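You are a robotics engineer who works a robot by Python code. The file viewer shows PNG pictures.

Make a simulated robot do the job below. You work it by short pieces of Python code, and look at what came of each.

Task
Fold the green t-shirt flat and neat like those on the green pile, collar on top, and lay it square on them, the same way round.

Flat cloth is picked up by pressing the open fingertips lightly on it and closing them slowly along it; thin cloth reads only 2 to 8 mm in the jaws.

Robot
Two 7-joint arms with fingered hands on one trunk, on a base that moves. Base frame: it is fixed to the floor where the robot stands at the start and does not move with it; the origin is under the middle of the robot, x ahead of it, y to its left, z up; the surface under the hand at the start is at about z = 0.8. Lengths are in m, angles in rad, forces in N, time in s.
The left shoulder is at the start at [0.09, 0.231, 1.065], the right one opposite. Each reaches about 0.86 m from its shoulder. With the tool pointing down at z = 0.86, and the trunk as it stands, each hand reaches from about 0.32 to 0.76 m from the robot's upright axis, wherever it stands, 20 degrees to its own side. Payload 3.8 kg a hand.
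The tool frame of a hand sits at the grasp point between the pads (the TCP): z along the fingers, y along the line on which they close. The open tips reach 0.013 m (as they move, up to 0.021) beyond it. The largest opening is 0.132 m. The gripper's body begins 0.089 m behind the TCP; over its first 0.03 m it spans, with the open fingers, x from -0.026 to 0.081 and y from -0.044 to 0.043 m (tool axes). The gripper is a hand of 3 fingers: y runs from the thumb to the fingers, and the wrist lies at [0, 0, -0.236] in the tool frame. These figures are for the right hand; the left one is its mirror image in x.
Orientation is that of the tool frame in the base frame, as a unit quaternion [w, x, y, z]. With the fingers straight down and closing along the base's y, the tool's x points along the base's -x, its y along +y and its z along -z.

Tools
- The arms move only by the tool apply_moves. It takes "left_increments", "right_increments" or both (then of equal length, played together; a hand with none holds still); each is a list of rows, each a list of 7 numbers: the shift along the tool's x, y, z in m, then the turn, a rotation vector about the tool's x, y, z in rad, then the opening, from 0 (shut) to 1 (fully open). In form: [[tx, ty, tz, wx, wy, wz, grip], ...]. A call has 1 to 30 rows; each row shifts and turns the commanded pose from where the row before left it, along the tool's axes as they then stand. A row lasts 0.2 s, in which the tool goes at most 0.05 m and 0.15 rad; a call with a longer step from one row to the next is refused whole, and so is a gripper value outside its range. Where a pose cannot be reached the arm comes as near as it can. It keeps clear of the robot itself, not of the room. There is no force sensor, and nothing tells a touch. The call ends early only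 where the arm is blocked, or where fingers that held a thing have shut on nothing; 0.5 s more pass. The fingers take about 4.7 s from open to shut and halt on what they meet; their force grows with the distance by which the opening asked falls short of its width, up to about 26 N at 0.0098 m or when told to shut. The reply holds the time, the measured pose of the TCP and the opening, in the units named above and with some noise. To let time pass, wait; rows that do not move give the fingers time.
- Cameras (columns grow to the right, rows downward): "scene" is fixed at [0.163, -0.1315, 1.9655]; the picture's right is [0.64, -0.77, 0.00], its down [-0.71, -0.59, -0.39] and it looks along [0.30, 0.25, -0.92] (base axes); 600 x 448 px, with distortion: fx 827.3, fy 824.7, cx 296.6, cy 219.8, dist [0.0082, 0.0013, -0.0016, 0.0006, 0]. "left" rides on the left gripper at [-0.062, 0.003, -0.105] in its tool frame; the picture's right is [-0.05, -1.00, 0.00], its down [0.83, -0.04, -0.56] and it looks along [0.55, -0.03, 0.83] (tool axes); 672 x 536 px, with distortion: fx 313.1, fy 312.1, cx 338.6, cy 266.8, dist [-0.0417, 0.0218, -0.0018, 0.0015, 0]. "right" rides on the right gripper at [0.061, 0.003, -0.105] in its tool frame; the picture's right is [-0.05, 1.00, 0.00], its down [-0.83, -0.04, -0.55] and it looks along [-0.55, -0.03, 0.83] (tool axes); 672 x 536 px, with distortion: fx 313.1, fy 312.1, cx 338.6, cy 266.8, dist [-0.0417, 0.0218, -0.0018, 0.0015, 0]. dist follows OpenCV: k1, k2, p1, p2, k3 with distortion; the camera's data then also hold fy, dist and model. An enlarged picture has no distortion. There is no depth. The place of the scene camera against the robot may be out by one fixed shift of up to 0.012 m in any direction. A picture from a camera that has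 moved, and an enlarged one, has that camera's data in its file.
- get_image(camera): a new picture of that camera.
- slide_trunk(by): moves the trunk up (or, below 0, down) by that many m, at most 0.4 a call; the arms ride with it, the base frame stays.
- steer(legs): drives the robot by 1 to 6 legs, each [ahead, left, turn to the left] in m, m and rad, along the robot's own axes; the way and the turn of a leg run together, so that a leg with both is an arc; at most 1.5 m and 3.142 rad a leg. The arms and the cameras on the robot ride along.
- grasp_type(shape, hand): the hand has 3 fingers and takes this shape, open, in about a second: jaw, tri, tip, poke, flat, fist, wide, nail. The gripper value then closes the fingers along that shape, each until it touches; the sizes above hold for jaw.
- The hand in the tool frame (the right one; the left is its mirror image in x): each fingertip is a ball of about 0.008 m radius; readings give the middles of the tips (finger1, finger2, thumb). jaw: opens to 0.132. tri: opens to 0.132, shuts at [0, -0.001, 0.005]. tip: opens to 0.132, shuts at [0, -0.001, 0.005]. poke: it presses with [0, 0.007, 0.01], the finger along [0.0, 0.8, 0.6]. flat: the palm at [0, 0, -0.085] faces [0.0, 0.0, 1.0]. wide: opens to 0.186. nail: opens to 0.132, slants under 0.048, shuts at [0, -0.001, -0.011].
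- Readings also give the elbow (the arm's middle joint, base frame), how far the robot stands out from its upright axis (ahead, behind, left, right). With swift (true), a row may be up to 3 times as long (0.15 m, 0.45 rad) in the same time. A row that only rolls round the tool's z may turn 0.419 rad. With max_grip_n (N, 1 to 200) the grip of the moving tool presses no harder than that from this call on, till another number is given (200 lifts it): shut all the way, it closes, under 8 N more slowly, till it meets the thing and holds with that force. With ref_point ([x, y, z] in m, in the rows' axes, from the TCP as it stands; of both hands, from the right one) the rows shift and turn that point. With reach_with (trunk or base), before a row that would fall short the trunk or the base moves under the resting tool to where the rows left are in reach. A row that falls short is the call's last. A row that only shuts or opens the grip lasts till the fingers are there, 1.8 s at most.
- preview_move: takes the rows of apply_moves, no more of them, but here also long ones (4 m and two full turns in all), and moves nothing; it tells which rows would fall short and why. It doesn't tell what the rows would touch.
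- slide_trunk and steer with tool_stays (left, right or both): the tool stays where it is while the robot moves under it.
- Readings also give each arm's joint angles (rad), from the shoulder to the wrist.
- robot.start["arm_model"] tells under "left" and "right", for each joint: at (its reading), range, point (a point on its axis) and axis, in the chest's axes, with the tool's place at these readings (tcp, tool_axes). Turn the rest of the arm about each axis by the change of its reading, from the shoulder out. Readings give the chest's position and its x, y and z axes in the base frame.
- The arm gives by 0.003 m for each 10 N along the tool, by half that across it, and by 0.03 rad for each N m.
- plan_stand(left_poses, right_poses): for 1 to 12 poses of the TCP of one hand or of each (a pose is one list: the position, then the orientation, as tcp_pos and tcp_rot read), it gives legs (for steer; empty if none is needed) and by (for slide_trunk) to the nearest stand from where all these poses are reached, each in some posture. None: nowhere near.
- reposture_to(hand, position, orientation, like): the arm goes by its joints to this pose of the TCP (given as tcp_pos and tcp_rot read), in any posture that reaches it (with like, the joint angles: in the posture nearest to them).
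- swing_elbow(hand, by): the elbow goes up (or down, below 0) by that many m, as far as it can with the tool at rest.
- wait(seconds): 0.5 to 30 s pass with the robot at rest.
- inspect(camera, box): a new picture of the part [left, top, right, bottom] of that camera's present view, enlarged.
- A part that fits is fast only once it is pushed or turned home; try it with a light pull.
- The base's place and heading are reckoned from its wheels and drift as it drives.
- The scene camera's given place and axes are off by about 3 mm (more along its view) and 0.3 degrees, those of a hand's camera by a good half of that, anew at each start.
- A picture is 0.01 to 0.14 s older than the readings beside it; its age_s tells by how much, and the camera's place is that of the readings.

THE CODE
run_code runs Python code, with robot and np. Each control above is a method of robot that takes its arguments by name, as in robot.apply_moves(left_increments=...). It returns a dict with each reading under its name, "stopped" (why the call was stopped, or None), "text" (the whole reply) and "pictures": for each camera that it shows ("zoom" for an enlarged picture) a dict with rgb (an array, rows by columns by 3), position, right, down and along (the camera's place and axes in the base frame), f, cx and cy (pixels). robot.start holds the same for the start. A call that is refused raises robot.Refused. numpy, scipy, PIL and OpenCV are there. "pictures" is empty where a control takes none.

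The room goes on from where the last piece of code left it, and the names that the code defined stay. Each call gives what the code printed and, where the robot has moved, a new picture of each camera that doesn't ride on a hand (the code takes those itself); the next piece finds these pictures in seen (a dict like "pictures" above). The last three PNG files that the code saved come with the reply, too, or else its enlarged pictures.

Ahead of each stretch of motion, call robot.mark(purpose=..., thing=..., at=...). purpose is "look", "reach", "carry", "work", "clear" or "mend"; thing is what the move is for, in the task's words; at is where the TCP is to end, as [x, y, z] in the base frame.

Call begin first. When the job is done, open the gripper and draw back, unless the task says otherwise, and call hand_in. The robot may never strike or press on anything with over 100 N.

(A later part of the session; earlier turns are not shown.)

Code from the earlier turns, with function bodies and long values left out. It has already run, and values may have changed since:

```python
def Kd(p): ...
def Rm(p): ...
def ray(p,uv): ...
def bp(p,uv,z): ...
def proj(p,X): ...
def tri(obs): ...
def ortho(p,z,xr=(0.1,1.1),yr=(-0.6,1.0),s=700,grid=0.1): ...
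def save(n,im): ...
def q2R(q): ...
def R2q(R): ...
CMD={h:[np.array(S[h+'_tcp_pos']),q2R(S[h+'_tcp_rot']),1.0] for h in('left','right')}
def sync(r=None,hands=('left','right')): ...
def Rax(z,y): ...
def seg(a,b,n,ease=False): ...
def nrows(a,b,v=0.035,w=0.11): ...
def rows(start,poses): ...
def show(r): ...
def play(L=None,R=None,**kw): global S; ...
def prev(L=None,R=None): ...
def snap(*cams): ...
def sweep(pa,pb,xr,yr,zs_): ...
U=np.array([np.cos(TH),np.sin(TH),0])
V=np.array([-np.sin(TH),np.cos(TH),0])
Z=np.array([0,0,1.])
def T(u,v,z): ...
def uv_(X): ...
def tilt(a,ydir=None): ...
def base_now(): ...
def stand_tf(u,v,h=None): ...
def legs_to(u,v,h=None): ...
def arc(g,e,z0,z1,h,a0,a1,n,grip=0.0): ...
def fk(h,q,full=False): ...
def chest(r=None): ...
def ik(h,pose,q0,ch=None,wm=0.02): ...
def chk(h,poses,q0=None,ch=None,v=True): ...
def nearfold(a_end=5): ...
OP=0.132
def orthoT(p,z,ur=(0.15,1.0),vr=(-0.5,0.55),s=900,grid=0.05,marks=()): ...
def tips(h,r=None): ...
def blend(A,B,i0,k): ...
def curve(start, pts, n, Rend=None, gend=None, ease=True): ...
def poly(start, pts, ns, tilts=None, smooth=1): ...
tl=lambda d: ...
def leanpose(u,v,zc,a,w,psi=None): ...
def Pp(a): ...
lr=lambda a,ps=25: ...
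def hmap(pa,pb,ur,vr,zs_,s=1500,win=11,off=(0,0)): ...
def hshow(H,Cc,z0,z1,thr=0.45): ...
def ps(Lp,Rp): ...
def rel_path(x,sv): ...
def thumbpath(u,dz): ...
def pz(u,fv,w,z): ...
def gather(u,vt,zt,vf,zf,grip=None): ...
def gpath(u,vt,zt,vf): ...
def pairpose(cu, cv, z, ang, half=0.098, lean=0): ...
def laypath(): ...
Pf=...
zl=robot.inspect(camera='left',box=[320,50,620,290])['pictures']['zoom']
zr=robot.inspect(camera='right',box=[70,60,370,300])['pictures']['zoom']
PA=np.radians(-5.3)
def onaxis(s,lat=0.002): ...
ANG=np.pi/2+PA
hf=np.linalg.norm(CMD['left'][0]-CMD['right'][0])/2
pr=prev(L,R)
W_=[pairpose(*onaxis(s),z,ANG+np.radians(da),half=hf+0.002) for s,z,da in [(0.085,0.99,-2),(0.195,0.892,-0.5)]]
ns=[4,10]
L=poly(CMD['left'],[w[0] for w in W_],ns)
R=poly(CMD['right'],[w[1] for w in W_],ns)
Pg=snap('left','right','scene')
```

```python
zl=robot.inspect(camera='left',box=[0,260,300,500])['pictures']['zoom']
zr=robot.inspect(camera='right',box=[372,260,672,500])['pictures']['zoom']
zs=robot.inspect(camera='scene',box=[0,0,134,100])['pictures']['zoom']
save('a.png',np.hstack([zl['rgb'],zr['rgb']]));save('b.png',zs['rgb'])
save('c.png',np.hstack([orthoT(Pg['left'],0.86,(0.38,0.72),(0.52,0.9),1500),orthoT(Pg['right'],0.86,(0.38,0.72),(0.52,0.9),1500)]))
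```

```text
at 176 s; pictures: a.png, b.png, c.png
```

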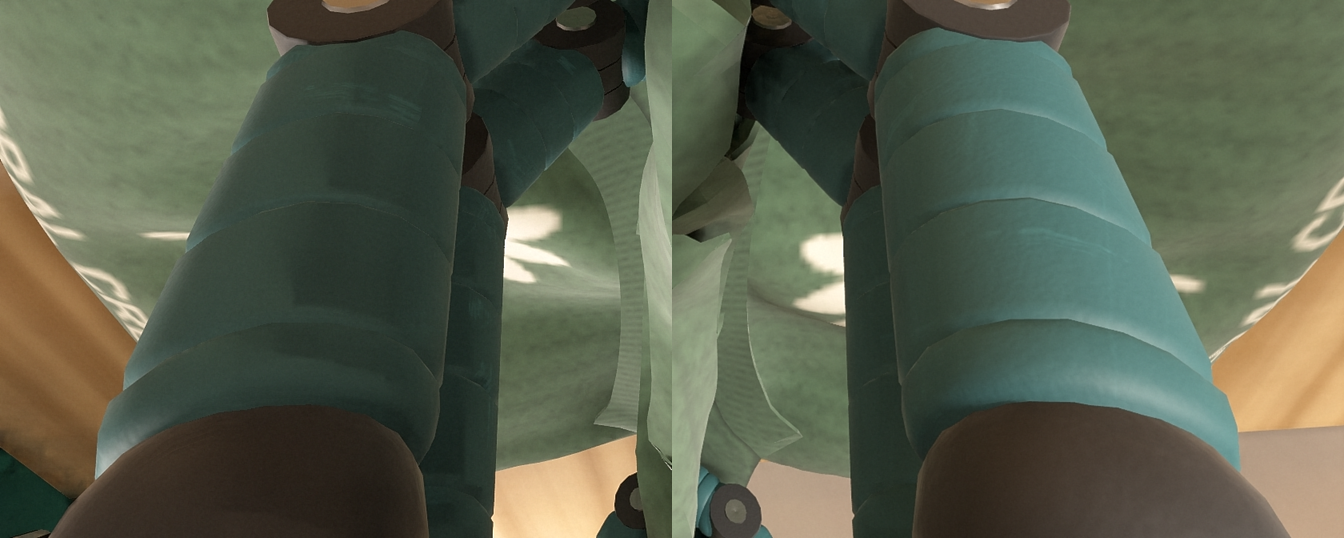

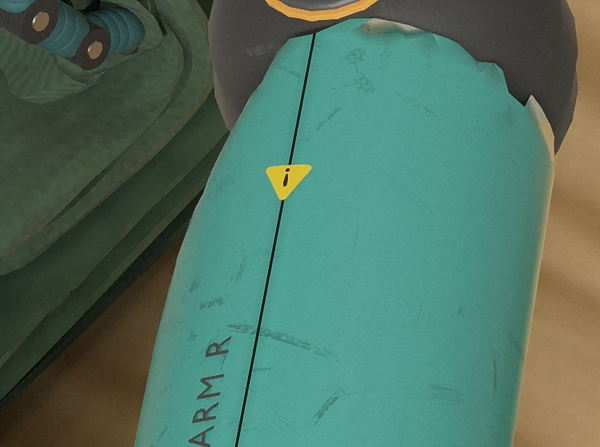

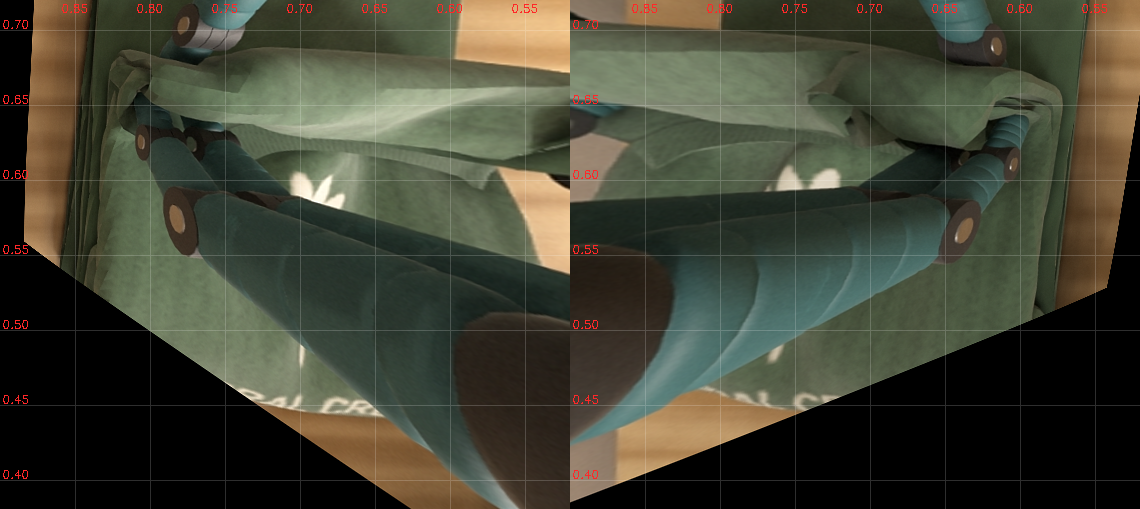

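```python
for nm,o in {'stem end':[(zl,(141,235)),(zr,(531,287))],'L-C gap':[(zl,(72,252)),(zr,(612,270))]}.items():
    X,e=tri(o);print(nm,uv_(X),e)
save('a.png',np.hstack([orthoT(Pg['left'],0.878,(0.44,0.72),(0.55,0.88),1800),orthoT(Pg['right'],0.878,(0.44,0.72),(0.55,0.88),1800)]))
za=robot.inspect(camera='left',box=[0,70,400,260])['pictures']['zoom']
zb=robot.inspect(camera='right',box=[272,70,672,260])['pictures']['zoom']
save('b.png',np.hstack([za['rgb'],zb['rgb']]))
```

```text
stem end [0.5075 0.7265 0.8837] [array([-4.6,  2.5]), array([-4.4, -2.4])]
L-C gap [0.4883 0.7222 0.8843] [array([-0.6,  0.4]), array([-0.7, -0.3])]
at 179 s; pictures: a.png, b.png
```

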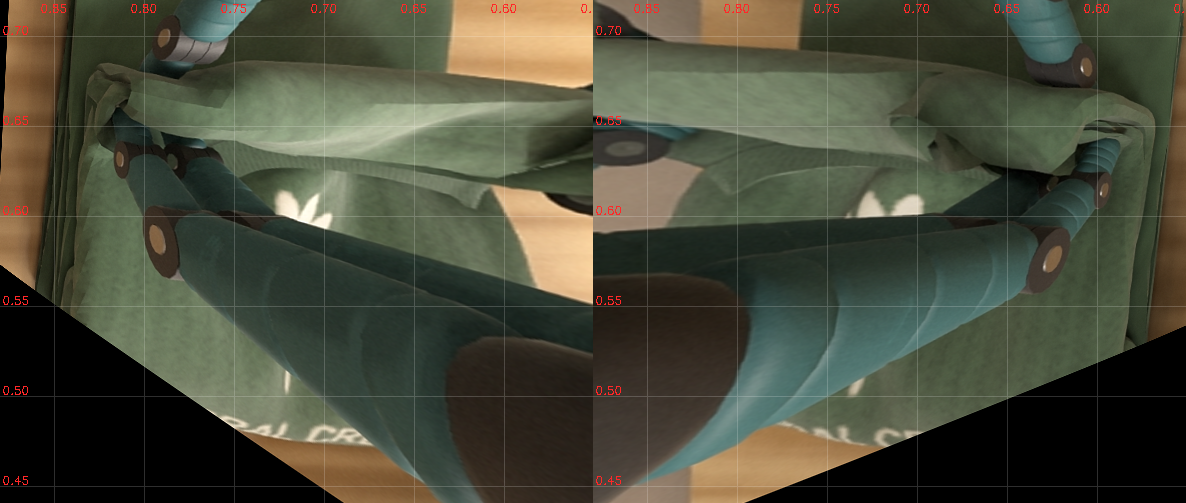

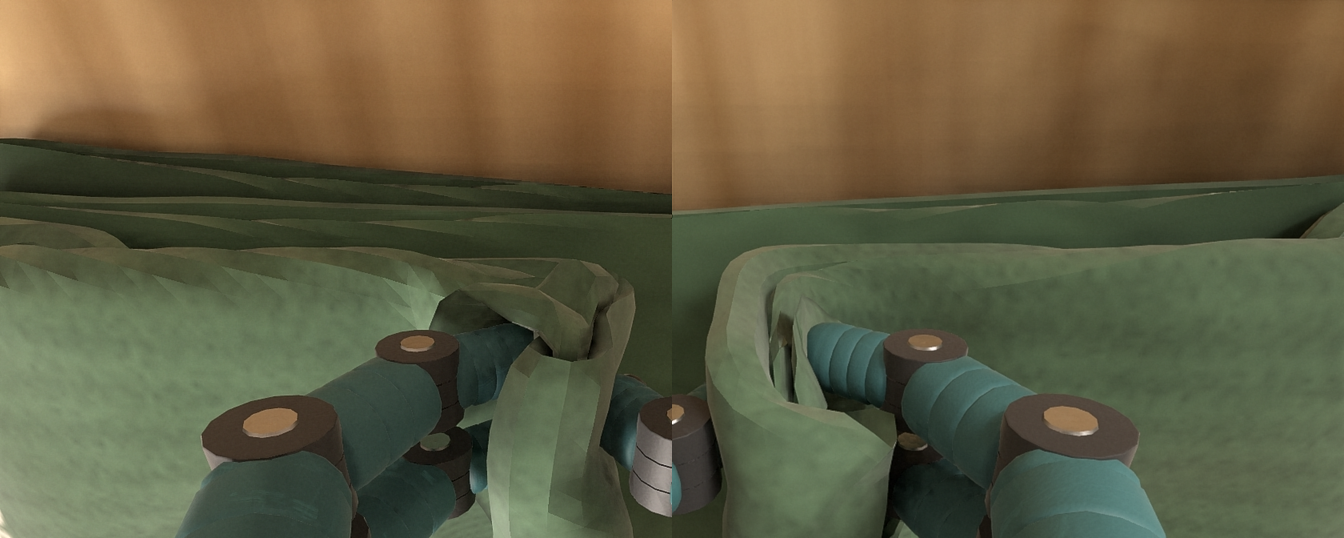

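```python
W_=[pairpose(*onaxis(s),z,ANG+np.radians(da),half=hf+0.002) for s,z,da in [(0.06,1.02,-1)]]
robot.mark(purpose='mend',thing='folded green t-shirt, buckled bottom layer',at=W_[-1][0][0].tolist())
L=seg(CMD['left'],W_[0][0],10,True);R=seg(CMD['right'],W_[0][1],10,True)
r=play(L,R)
za=robot.inspect(camera='left',box=[190,70,430,260])['pictures']['zoom']
zb=robot.inspect(camera='right',box=[250,70,490,260])['pictures']['zoom']
zs=robot.inspect(camera='scene',box=[0,0,134,100])['pictures']['zoom']
save('b.png',np.hstack([za['rgb'],zb['rgb']]))
```

```text
t 182.1 stopped None
left [0.3744, 0.8992, 1.0192] err [-0.0006 -0.0002 -0.0008] [ 0.002 -0.004  0.002] open 0.0156 q [2.283, 1.384, -1.981, 1.768, -1.148, 1.339, 0.353] elb [0.085, 0.952, 1.3122]
right [0.3912, 0.6996, 1.0195] err [ 0.0008  0.0002 -0.0005] [ 0.003  0.    -0.004] open 0.0136 q [2.077, 0.389, -1.319, 1.438, 1.808, -1.578, -1.318] elb [0.4611, 0.4091, 1.2471]
at 183 s; pictures: scene, b.png
```

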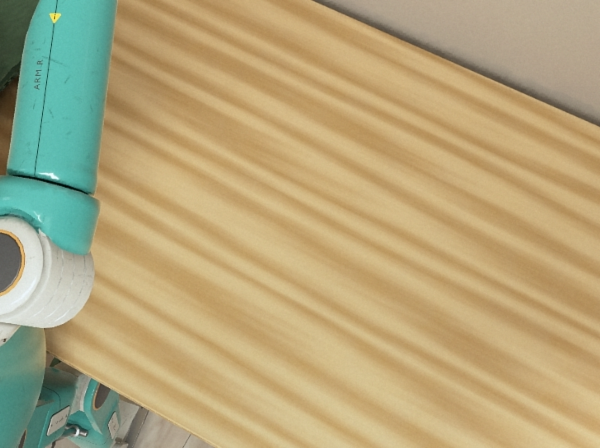

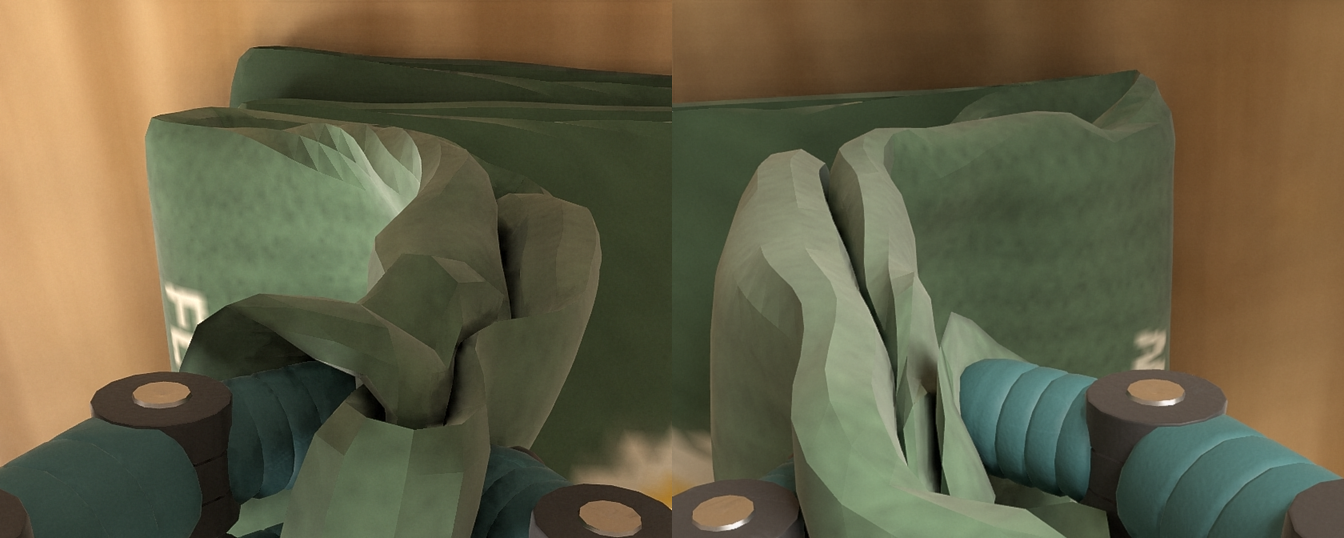

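```python
W_=[pairpose(*onaxis(s),z,ANG+np.radians(da),half=hf+0.002) for s,z,da in [(0.0,1.10,-1),(-0.03,1.135,-1),(-0.05,1.125,-1)]]
ns=[5,3,2]
L=poly(CMD['left'],[w[0] for w in W_],ns);R=poly(CMD['right'],[w[1] for w in W_],ns)
pr=prev(L,R)
if 'every row' in pr['text']:
    r=play(L,R);print(r['stands out'],uv_(np.array(r['left_elbow'])))
    za=robot.inspect(camera='left',box=[220,60,460,250])['pictures']['zoom']
    zb=robot.inspect(camera='right',box=[200,60,440,250])['pictures']['zoom']
    zs=robot.inspect(camera='scene',box=[0,0,200,150])['pictures']['zoom']
    save('b.png',np.hstack([za['rgb'],zb['rgb']]));save('c.png',zs['rgb'])
```

```text
every row is in reach
left fingertips at the last pose, as now bent (base frame): [[0.251, 0.9, 1.121], [0.254, 0.876, 1.121], [0.276, 0.89, 1.123]]
right fingertips at the last pose, as now bent (base frame): [[0.27, 0.676, 1.121], [0.27, 0.7, 1.122], [0.292, 0.69, 1.123]]
t 185.3 stopped None
left [0.2653, 0.8893, 1.1246] err [-0.0002  0.0003 -0.0004] [-0.001 -0.001 -0.004] open 0.0156 q [2.559, 1.698, -1.897, 1.993, -1.073, 1.688, 0.417] elb [-0.021, 0.9609, 1.3131]
right [0.2814, 0.6896, 1.1245] err [ 0.0006  0.0005 -0.0005] [-0.     0.003 -0.004] open 0.0136 q [2.295, 0.332, -1.164, 1.504, 1.998, -1.693, -1.077] elb [0.418, 0.428, 1.3132]
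[0.44, 0.28, 0.59, 0.31] [0.1578 0.9481 1.3131]
at 186 s; pictures: scene, b.png, c.png
```

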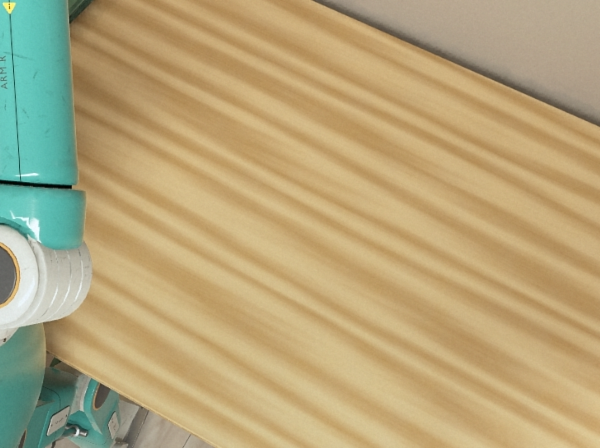

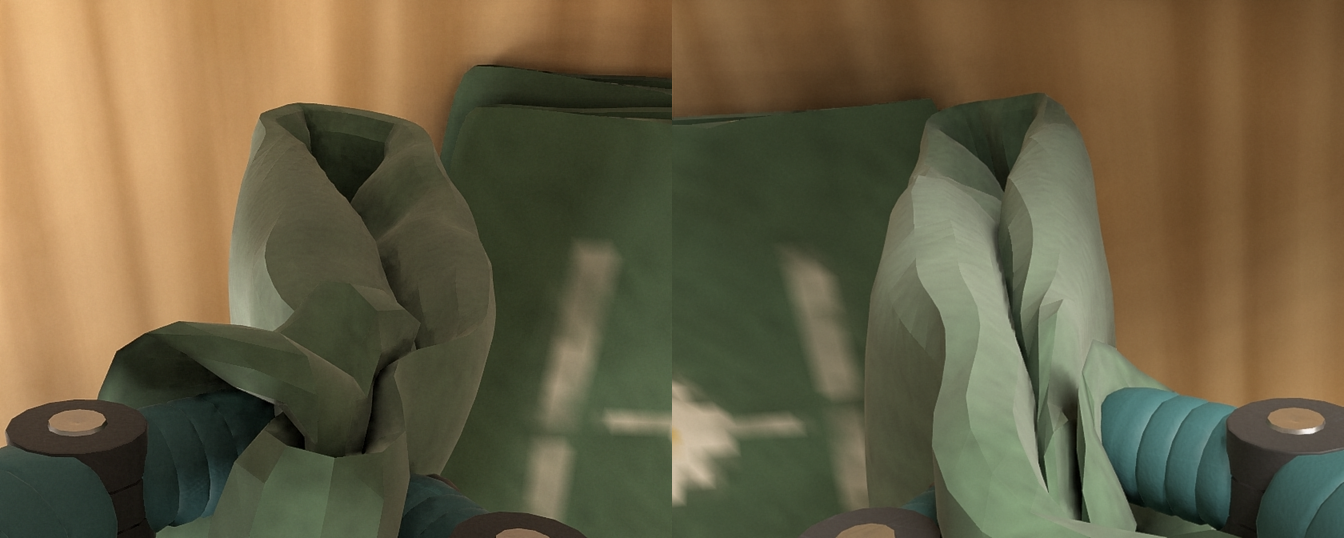

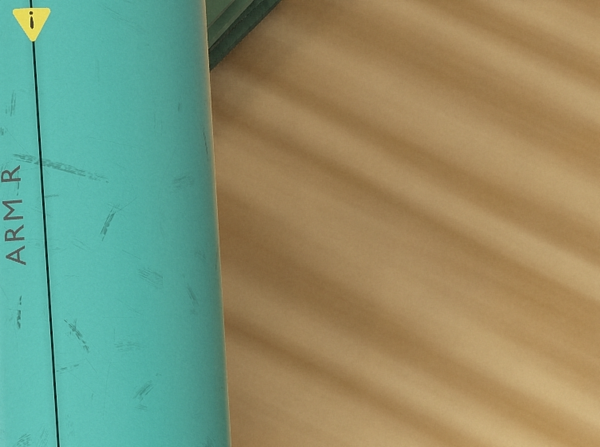

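```python
W_=[pairpose(*onaxis(s),z,ANG+np.radians(da),half=hf+0.002) for s,z,da in [(-0.042,1.088,-1),(0.025,1.07,-1),(0.125,0.965,-0.5),(0.20,0.886,0)]]
ns=[2,4,8,8]
robot.mark(purpose='carry',thing='folded green t-shirt, onto the green pile',at=W_[-1][0][0].tolist())
L=poly(CMD['left'],[w[0] for w in W_],ns);R=poly(CMD['right'],[w[1] for w in W_],ns)
r=play(L,R);print(uv_(CMD['left'][0]),uv_(CMD['right'][0]))
Pg=snap('left','right','scene')
zl=robot.inspect(camera='left',box=[0,260,300,500])['pictures']['zoom']
zr=robot.inspect(camera='right',box=[372,260,672,500])['pictures']['zoom']
save('a.png',np.hstack([Pg['left']['rgb'],Pg['right']['rgb']]))
save('b.png',np.hstack([zl['rgb'],zr['rgb']]))
save('c.png',np.hstack([orthoT(Pg['left'],0.878,(0.44,0.72),(0.55,0.88),1800),orthoT(Pg['right'],0.878,(0.44,0.72),(0.55,0.88),1800)]))
```

```text
t 190.6 stopped None
left [0.513, 0.912, 0.8856] err [ 0.0004 -0.0004 -0.0004] [-0.003  0.006 -0.001] open 0.0156 q [1.923, 0.887, -1.941, 1.091, -1.077, 1.189, 0.143] elb [0.231, 0.9011, 1.221]
right [0.532, 0.7128, 0.8857] err [ 0.0005  0.     -0.0003] [-0.007 -0.002  0.005] open 0.0136 q [1.85, 0.274, -1.436, 0.916, 1.663, -1.442, -1.805] elb [0.4619, 0.425, 1.1581]
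[0.6731 0.8013 0.886 ] [0.6546 0.6017 0.886 ]
at 191 s; pictures: scene, a.png, b.png, c.png
```

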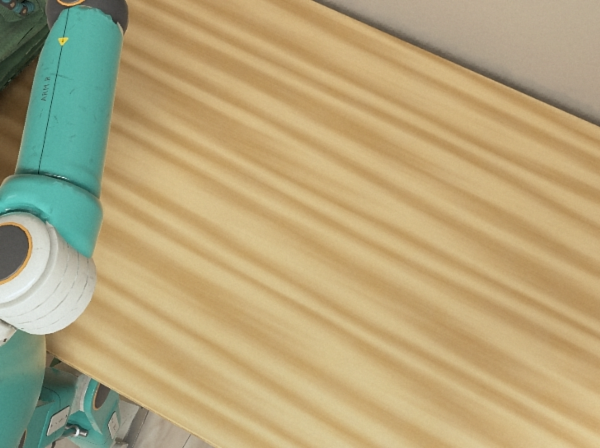

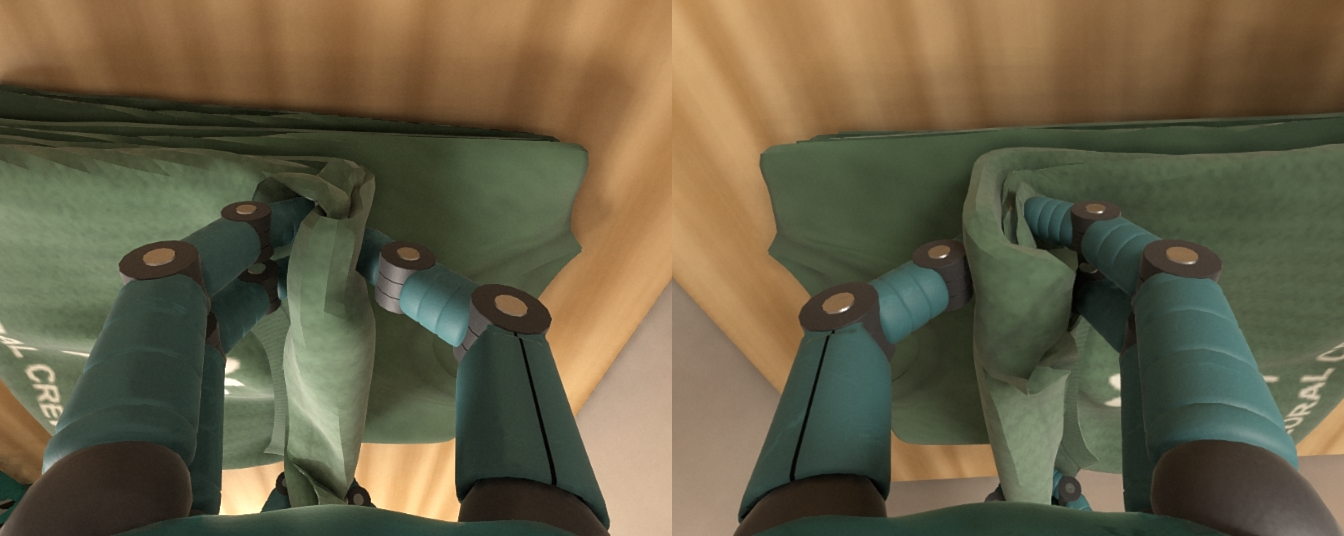

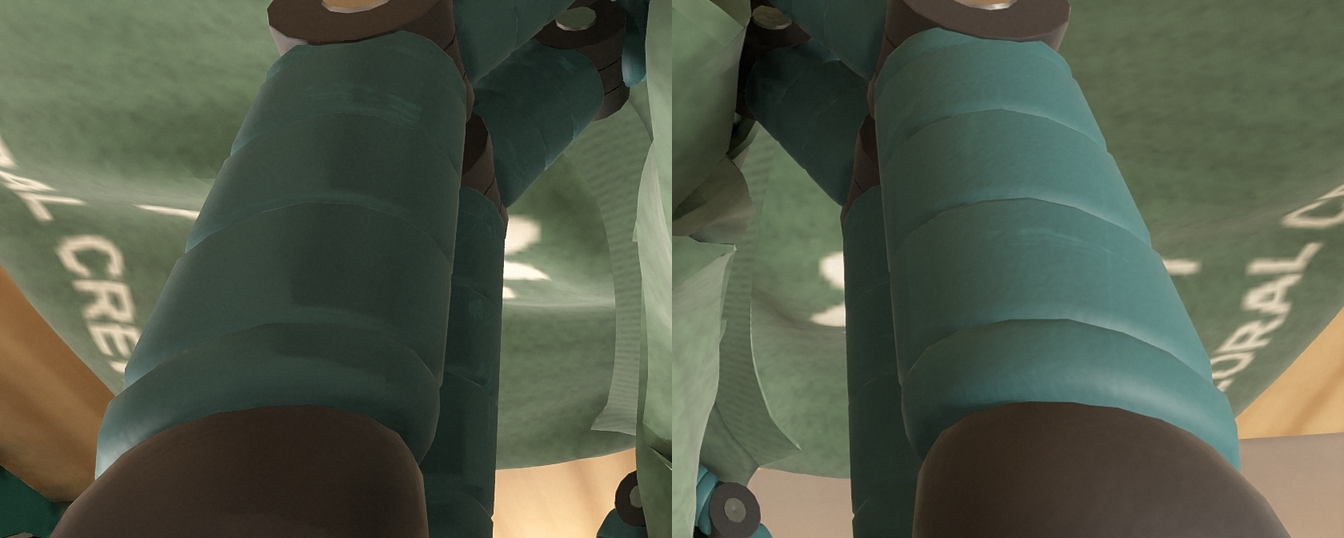

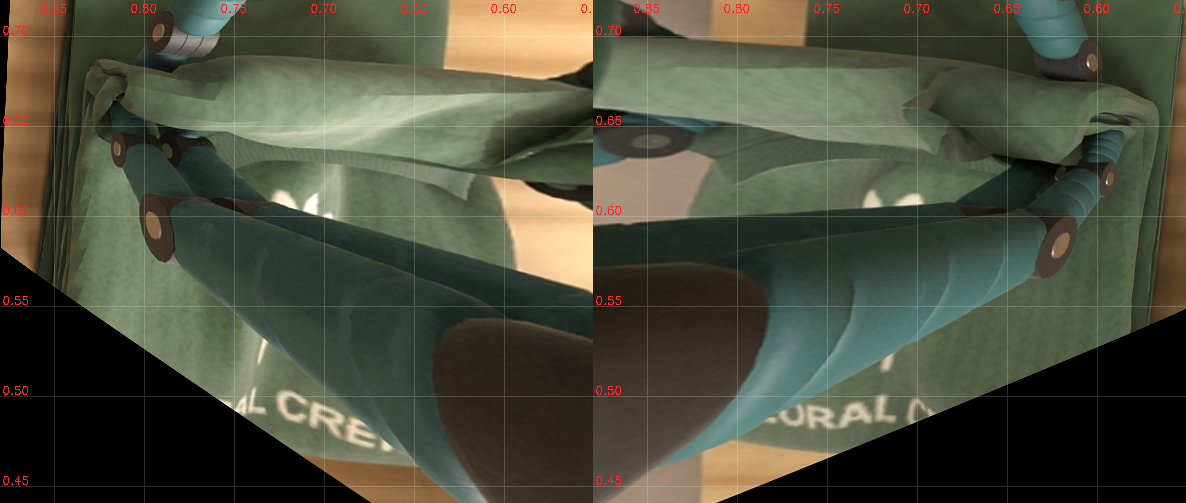

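```python
for nm,o in {'stem end':[(zl,(136,207)),(zr,(527,267))],'L corner':[(zl,(48,220)),(zr,(637,256))],'L top':[(zl,(85,203)),(zr,(575,268))]}.items():
    X,e=tri(o);print(nm,uv_(X),e)
for z in (0.85,0.86,0.868):
    print(z,[uv_(bp(zl,uv,z))[:2].tolist() for uv in [(0,265),(60,335),(112,395)]],[uv_(bp(zr,uv,z))[:2].tolist() for uv in [(671,300),(620,362),(566,418)]])
print('pile near edge u at v .65 .72 .80',[round(0.4645+(v-0.718)*0.105,3) for v in (.65,.72,.80)])
for z in (0.86,0.875):
    print('sides',z,[uv_(bp(Pg['left'],uv,z))[:2].tolist() for uv in [(5,143),(150,148),(300,157)]],[uv_(bp(Pg['right'],uv,z))[:2].tolist() for uv in [(667,144),(500,155),(330,149)]])
print('pile sides',[uv_(bp(Pg['left'],uv,0.836))[:2].tolist() for uv in [(5,128),(300,132),(575,146)]],[uv_(bp(Pg['right'],uv,0.836))[:2].tolist() for uv in [(667,118),(380,131),(100,147)]])
```

```text
stem end [0.5066 0.7279 0.8713] [array([-4.1,  2. ]), array([-3.8, -2.1])]
L corner [0.4811 0.7246 0.8726] [array([-7.4,  3.8]), array([-7.2, -3.9])]
L top [0.4938 0.7299 0.8715] [array([-5.7,  2.8]), array([-5.2, -2.9])]
0.85 [[0.4171, 0.6784], [0.4119, 0.6376], [0.4068, 0.5954]] [[0.4245, 0.7901], [0.4261, 0.8294], [0.4312, 0.8711]]
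0.86 [[0.4355, 0.6915], [0.4307, 0.6536], [0.426, 0.6144]] [[0.4402, 0.7723], [0.4418, 0.8088], [0.4465, 0.8476]]
0.868 [[0.4502, 0.702], [0.4457, 0.6664], [0.4413, 0.6296]] [[0.4529, 0.7581], [0.4543, 0.7924], [0.4587, 0.8288]]
pile near edge u at v .65 .72 .80 [0.457, 0.465, 0.473]
sides 0.86 [[0.5393, 0.8403], [0.5977, 0.836], [0.6585, 0.8295]] [[0.5189, 0.5885], [0.5852, 0.5826], [0.6536, 0.57]]
sides 0.875 [[0.555, 0.8429], [0.6066, 0.8391], [0.6605, 0.8333]] [[0.5336, 0.583], [0.5922, 0.5778], [0.6527, 0.5666]]
pile sides [[0.5187, 0.8426], [0.6565, 0.8348], [0.7871, 0.8235]] [[0.5007, 0.5851], [0.6307, 0.5709], [0.7637, 0.5571]]
at 191 s; pictures: none, as the robot has not moved
```

```python
W_=[pairpose(*onaxis(0.224),0.886,ANG,half=hf+0.002)]
L=seg(CMD['left'],W_[0][0],4,True);R=seg(CMD['right'],W_[0][1],4,True)
r=play(L,R)
Pg=snap('left','right')
for z in (0.865,):
    save('c.png',np.hstack([orthoT(Pg['left'],z,(0.42,0.72),(0.55,0.88),1800),orthoT(Pg['right'],z,(0.42,0.72),(0.55,0.88),1800)]))
```

```text
t 193.2 stopped None
left [0.536, 0.9136, 0.8858] err [-0.0005 -0.001  -0.0002] [-0.003  0.006 -0.001] open 0.0153 q [1.892, 0.796, -1.913, 0.913, -1.052, 1.241, 0.073] elb [0.2509, 0.8831, 1.205]
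right [0.5559, 0.7146, 0.8868] err [ 0.0005 -0.0004  0.0008] [-0.002  0.004 -0.002] open 0.0136 q [1.852, 0.225, -1.428, 0.756, 1.66, -1.459, -1.923] elb [0.4531, 0.4369, 1.155]
at 194 s; pictures: scene, c.png
```

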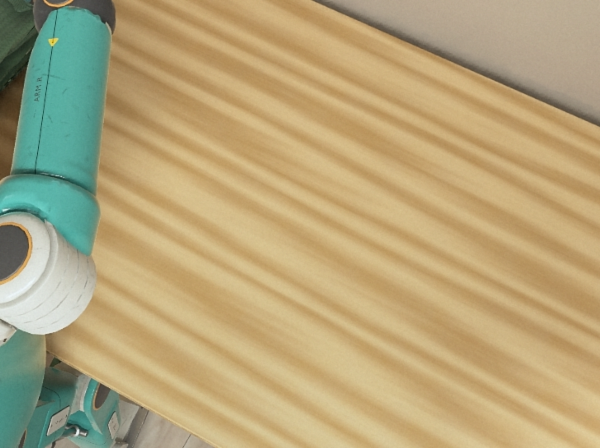

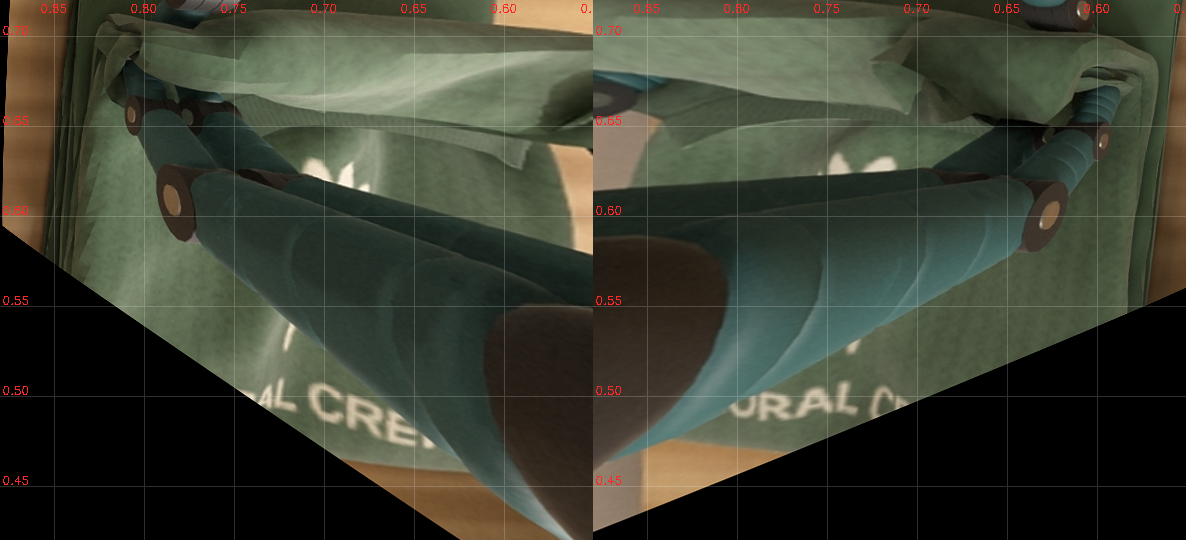

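```python
robot.mark(purpose='clear',thing='folded green t-shirt',at=pairpose(*onaxis(0.21),0.896,ANG)[0][0].tolist())
W_=pairpose(*onaxis(0.208),0.896,ANG,half=hf+0.002)
for w_ in W_: w_[2]=0.10/OP
CMD['left'][2]=CMD['right'][2]=0.005/OP
L=seg(CMD['left'],W_[0],17);R=seg(CMD['right'],W_[1],17)
r=play(L,R);print(tips('left'),tips('right'))
Ph=snap('left','right','scene')
save('a.png',np.hstack([Ph['left']['rgb'],Ph['right']['rgb']]))
```

```text
t 197.6 stopped None
left [0.522, 0.9135, 0.8959] err [ 0.0014  0.0004 -0.0001] [-0.     0.003 -0.003] open 0.0989 q [1.927, 0.864, -1.925, 1.033, -1.07, 1.223, 0.122] elb [0.237, 0.896, 1.2201]
right [0.5408, 0.7133, 0.896] err [ 0.0014 -0.0002  0.    ] [-0.     0.006 -0.003] open 0.0986 q [1.862, 0.262, -1.419, 0.869, 1.655, -1.47, -1.847] elb [0.4592, 0.428, 1.162]
[array([0.6217, 0.8182, 0.8909]), array([0.625 , 0.794 , 0.8903]), array([0.7406, 0.7955, 0.8919])] [array([0.6046, 0.5941, 0.8897]), array([0.6067, 0.6169, 0.8915]), array([0.7221, 0.5962, 0.8919])]
at 198 s; pictures: scene, a.png
```

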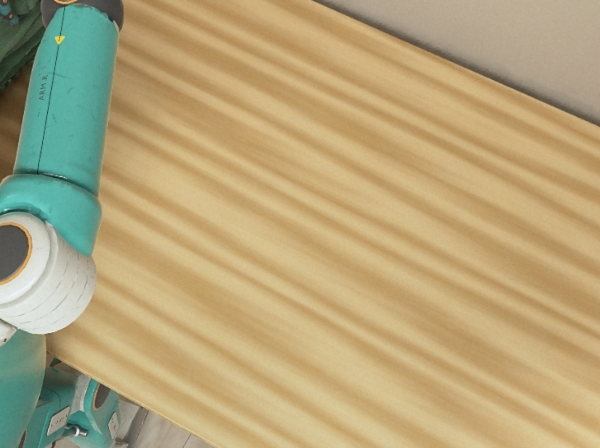

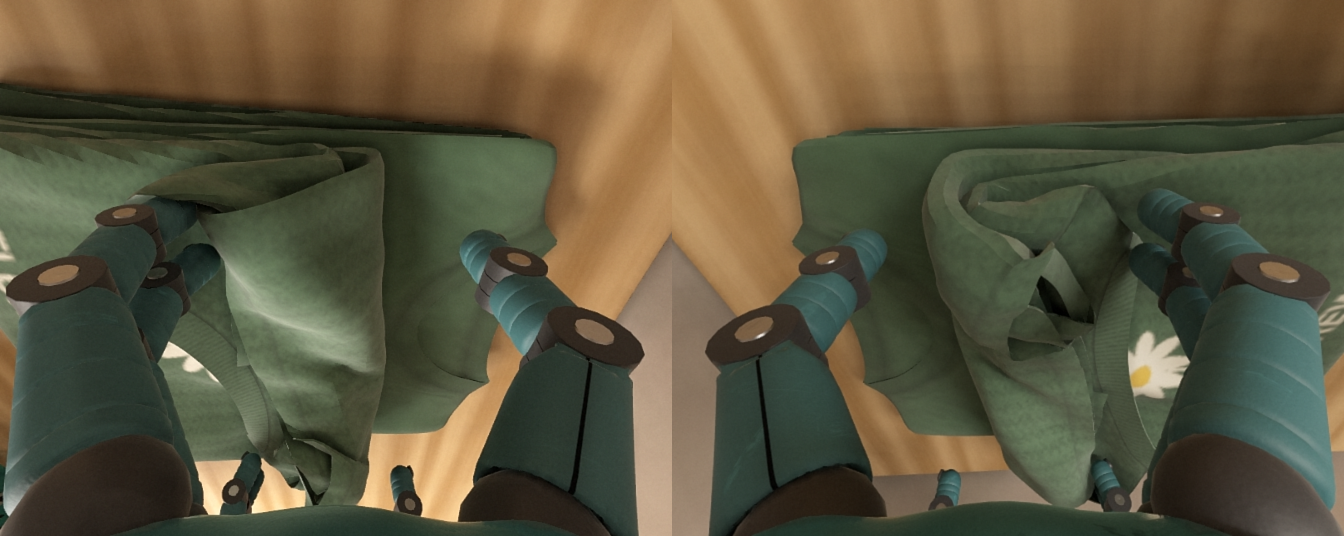

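```python
zl=robot.inspect(camera='left',box=[100,130,400,510])['pictures']['zoom']
zr=robot.inspect(camera='right',box=[240,130,540,510])['pictures']['zoom']
zs=robot.inspect(camera='scene',box=[0,0,100,75])['pictures']['zoom']
save('a.png',np.hstack([zl['rgb'],zr['rgb']]));save('b.png',zs['rgb'])
mk=[t[:2] for t in tips('left')+tips('right')]
save('c.png',np.hstack([orthoT(Ph['left'],0.885,(0.52,0.80),(0.55,0.88),1800,marks=mk),orthoT(Ph['right'],0.885,(0.52,0.80),(0.55,0.88),1800,marks=mk)]))
```

```text
at 202 s; pictures: a.png, b.png, c.png
```

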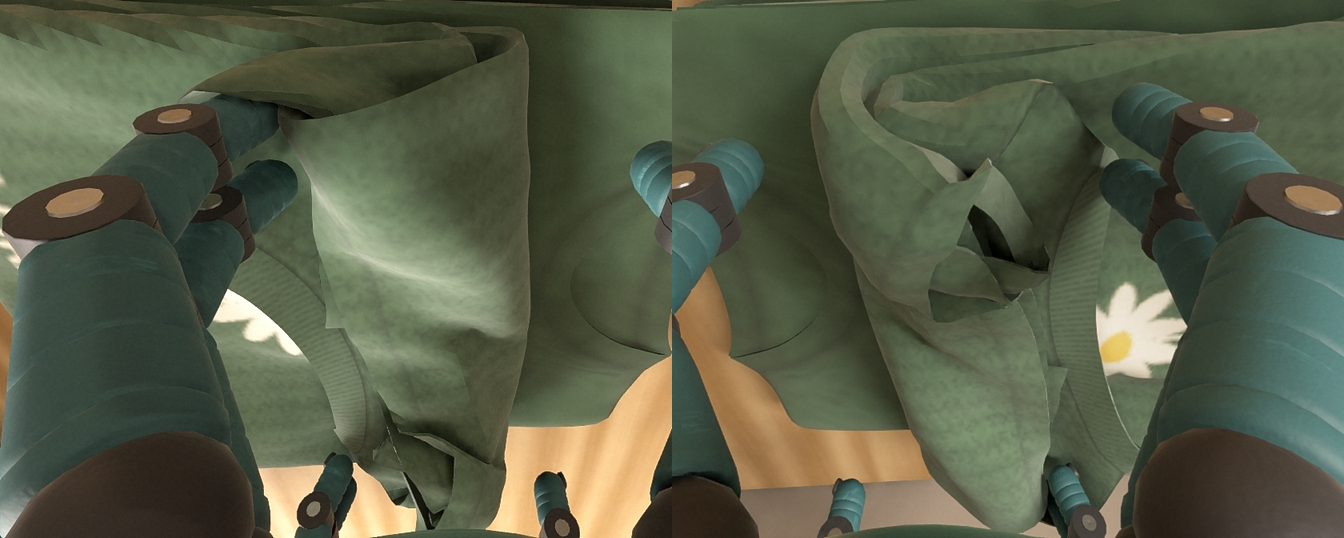

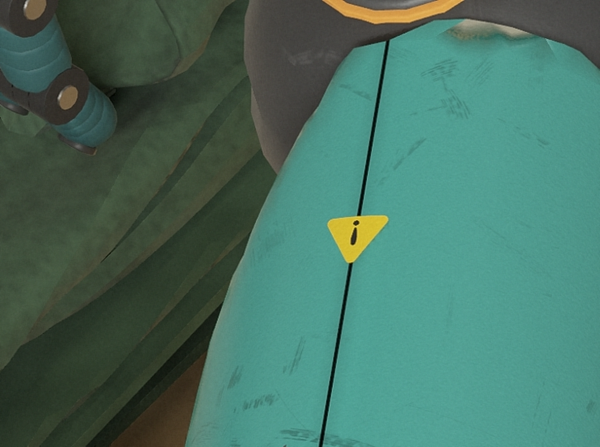

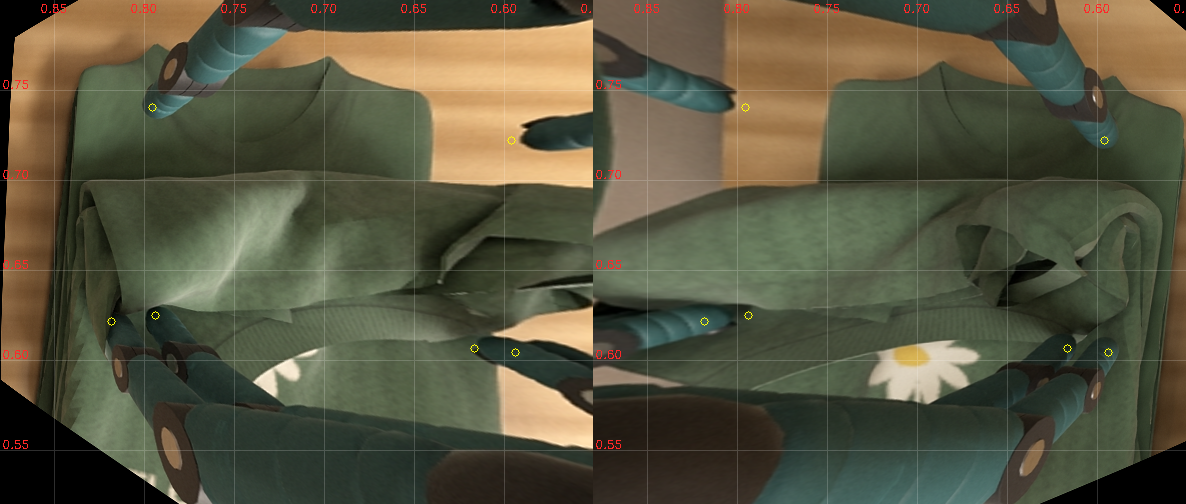

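```python
AX=U*np.cos(PA)+V*np.sin(PA);LT=-U*np.sin(PA)+V*np.cos(PA);O=T(0.4645,0.718,0)
def pile(s,l,z): return O+AX*s+LT*l+Z*z
def sl_(X): return np.round([(X-O)@AX,(X-O)@LT,X[2]],4)
def scoop(s,l,z,lean,w):
    a=np.radians(lean);R_=Rax(AX*np.sin(a)-Z*np.cos(a),-AX)
    return [pile(s,l,z)-R_.apply([0,w/2+0.008,0.005]),R_,w/OP]
robot.mark(purpose='work',thing='folded green t-shirt, turn the collar end flat',at=scoop(0.32,0.068,0.88,25,0.06)[0].tolist())
def up(h,dz): return [CMD[h][0]+Z*dz,CMD[h][1],CMD[h][2]]
L=poly(CMD['left'],[up('left',0.025),scoop(0.10,0.07,0.915,22,0.07)],[3,8]);R=poly(CMD['right'],[up('right',0.025),scoop(0.10,-0.066,0.915,22,0.07)],[3,8])
pr=prev(L+[scoop(0.11,0.07,0.884,25,0.06),scoop(0.33,0.07,0.88,25,0.05)],R+[scoop(0.11,-0.066,0.884,25,0.06),scoop(0.33,-0.066,0.88,25,0.05)])
if 'every row' in pr['text']:
    r=play(L,R);print(tips('left'),tips('right'),r['stands out'],uv_(np.array(r['left_elbow'])))
    Pi=snap('left','right','scene')
    save('a.png',np.hstack([Pi['left']['rgb'],Pi['right']['rgb']]))
    ur,vr=(0.50,0.78),(0.56,0.86)
    H,Cc=hmap(Pi['left'],Ph['left'],ur,vr,np.arange(0.83,0.925,0.001),s=1800,win=7);H2,C2=hmap(Pi['right'],Ph['right'],ur,vr,np.arange(0.83,0.925,0.001),s=1800,win=7)
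    save('b.png',np.hstack([hshow(H,Cc,0.83,0.92,0.55),hshow(H2,C2,0.83,0.92,0.55)]))
    save('c.png',np.hstack([orthoT(Pi['left'],0.88,ur,vr,1800),orthoT(Pi['right'],0.88,ur,vr,1800)]))
```

```text
right hand would fall short: row 13 (row 13: the arm is stretched; short by 0.033 m and 0.0 rad; the last pose is in reach with the trunk moved by -0.05 m; with reach_with the robot looks for a place from which the rows are in reach)
left fingertips at the last pose, as now bent (base frame): [[0.622, 0.903, 0.869], [0.626, 0.879, 0.869], [0.728, 0.901, 0.92]]
right fingertips at the last pose, as now bent (base frame): [[0.638, 0.743, 0.869], [0.635, 0.766, 0.87], [0.742, 0.764, 0.92]]
at 202 s; pictures: scene
```

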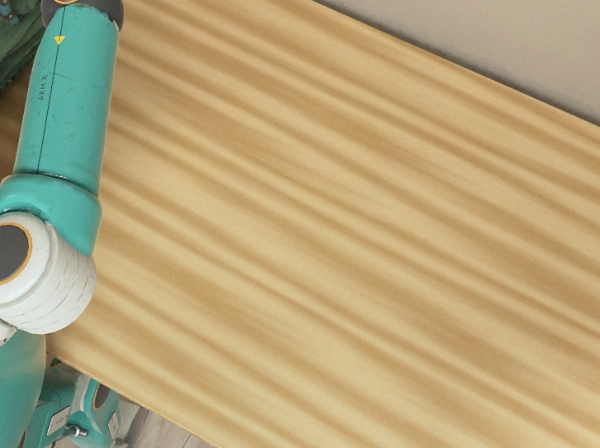

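```python
pr=prev(L+[scoop(0.11,0.07,0.884,25,0.06),scoop(0.32,0.07,0.885,38,0.05)],R+[scoop(0.11,-0.066,0.884,25,0.06),scoop(0.32,-0.066,0.885,38,0.05)])
if 'every row' in pr['text']:
    r=play(L,R);print(tips('left'),tips('right'),r['stands out'],uv_(np.array(r['left_elbow'])))
    Pi=snap('left','right','scene')
    save('a.png',np.hstack([Pi['left']['rgb'],Pi['right']['rgb']]))
    ur,vr=(0.50,0.78),(0.56,0.86)
    H,Cc=hmap(Pi['left'],Ph['left'],ur,vr,np.arange(0.83,0.925,0.001),s=1800,win=7);H2,C2=hmap(Pi['right'],Ph['right'],ur,vr,np.arange(0.83,0.925,0.001),s=1800,win=7)
    save('b.png',np.hstack([hshow(H,Cc,0.83,0.92,0.55),hshow(H2,C2,0.83,0.92,0.55)]))
    save('c.png',np.hstack([orthoT(Pi['left'],0.88,ur,vr,1800),orthoT(Pi['right'],0.88,ur,vr,1800)]))
```

```text
every row is in reach
left fingertips at the last pose, as now bent (base frame): [[0.615, 0.902, 0.87], [0.619, 0.878, 0.87], [0.707, 0.899, 0.943]]
right fingertips at the last pose, as now bent (base frame): [[0.631, 0.742, 0.869], [0.628, 0.766, 0.87], [0.721, 0.763, 0.943]]
t 208.4 stopped None
left [0.4548, 0.875, 0.9366] err [0.0009 0.0006 0.0009] [0.004 0.002 0.002] open 0.0685 q [2.175, 1.297, -2.108, 1.901, -1.55, 0.74, 0.7] elb [0.114, 0.9511, 1.293]
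right [0.4676, 0.7389, 0.9364] err [ 0.0009 -0.0001  0.0007] [ 0.002  0.002 -0.004] open 0.0641 q [2.054, 0.241, -1.566, 1.333, 1.44, -1.428, -1.283] elb [0.44, 0.4461, 1.2202]
[array([0.5737, 0.791 , 0.9165]), array([0.5714, 0.7671, 0.9159]), array([0.6514, 0.7713, 0.949 ])] [array([0.5603, 0.6303, 0.9168]), array([0.563 , 0.6534, 0.9173]), array([0.6356, 0.6359, 0.9476])] [0.6, 0.28, 0.53, 0.31] [0.2886 0.9134 1.293 ]
at 208 s; pictures: scene, a.png, b.png, c.png
```

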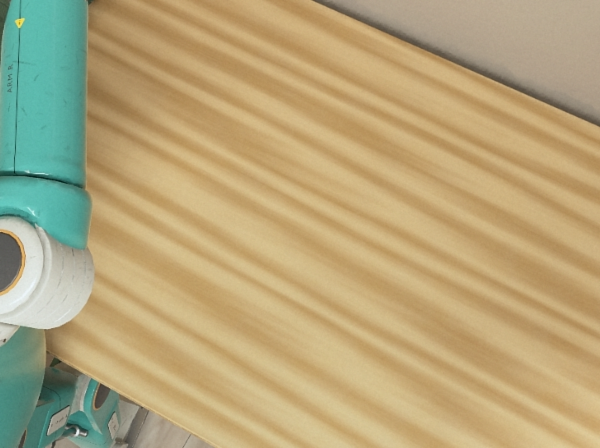

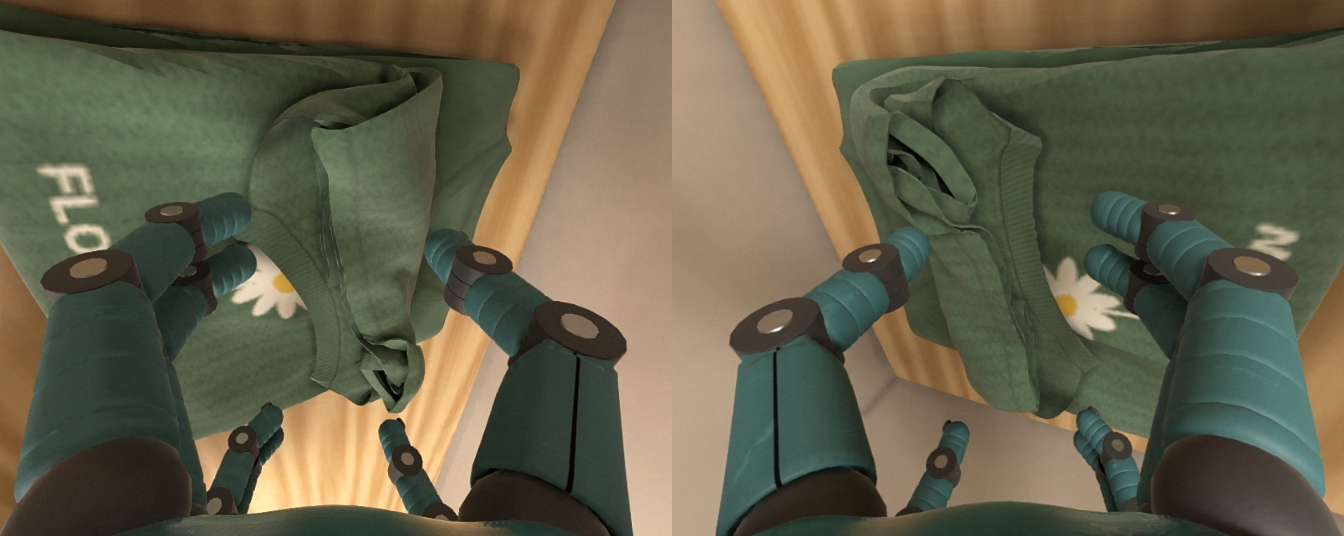

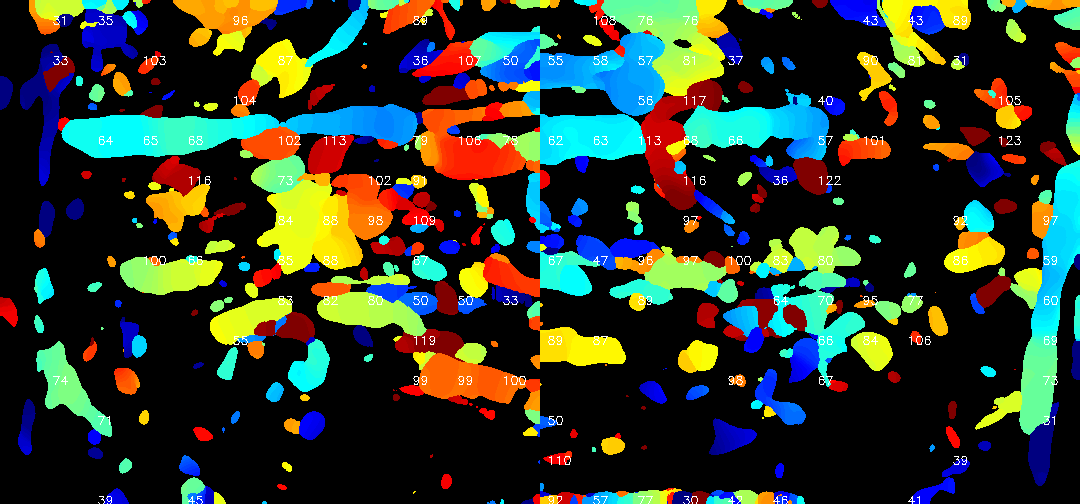

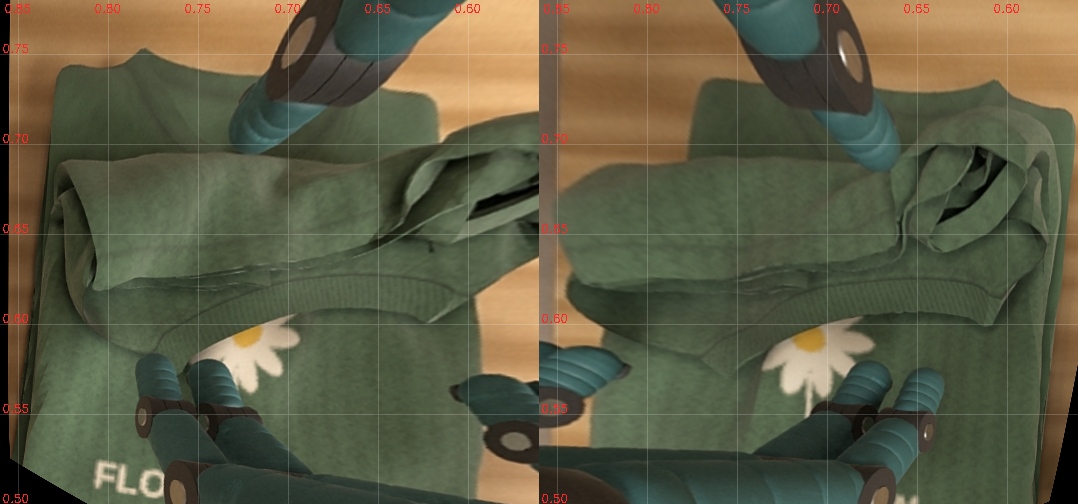

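```python
zl=robot.inspect(camera='left',box=[180,170,440,420])['pictures']['zoom']
zr=robot.inspect(camera='right',box=[260,100,500,420])['pictures']['zoom']
save('a.png',zl['rgb']);save('b.png',zr['rgb'])
for nm,o in {'flower':[(Pi['left'],(283,283)),(Pi['right'],(395,305))],'tipR':[(Pi['left'],(312,378)),(Pi['right'],(370,139))],'baseR':[(Pi['left'],(331,389)),(Pi['right'],(339,126))]}.items():
    X,e=tri(o);print(nm,sl_(X),uv_(X),e)
```

```text
flower [0.1288 0.0107 0.8716] [0.5938 0.7167 0.8716] [array([-1.1,  0.1]), array([-1.1, -0.1])]
tipR [ 0.1472 -0.094   0.8726] [0.6023 0.6108 0.8726] [array([-1.6,  0.1]), array([-2.8,  0.1])]
baseR [ 0.16   -0.1016  0.883 ] [0.6145 0.602  0.883 ] [array([-2.4, -0.1]), array([-4.2,  0.3])]
at 208 s; pictures: a.png, b.png
```

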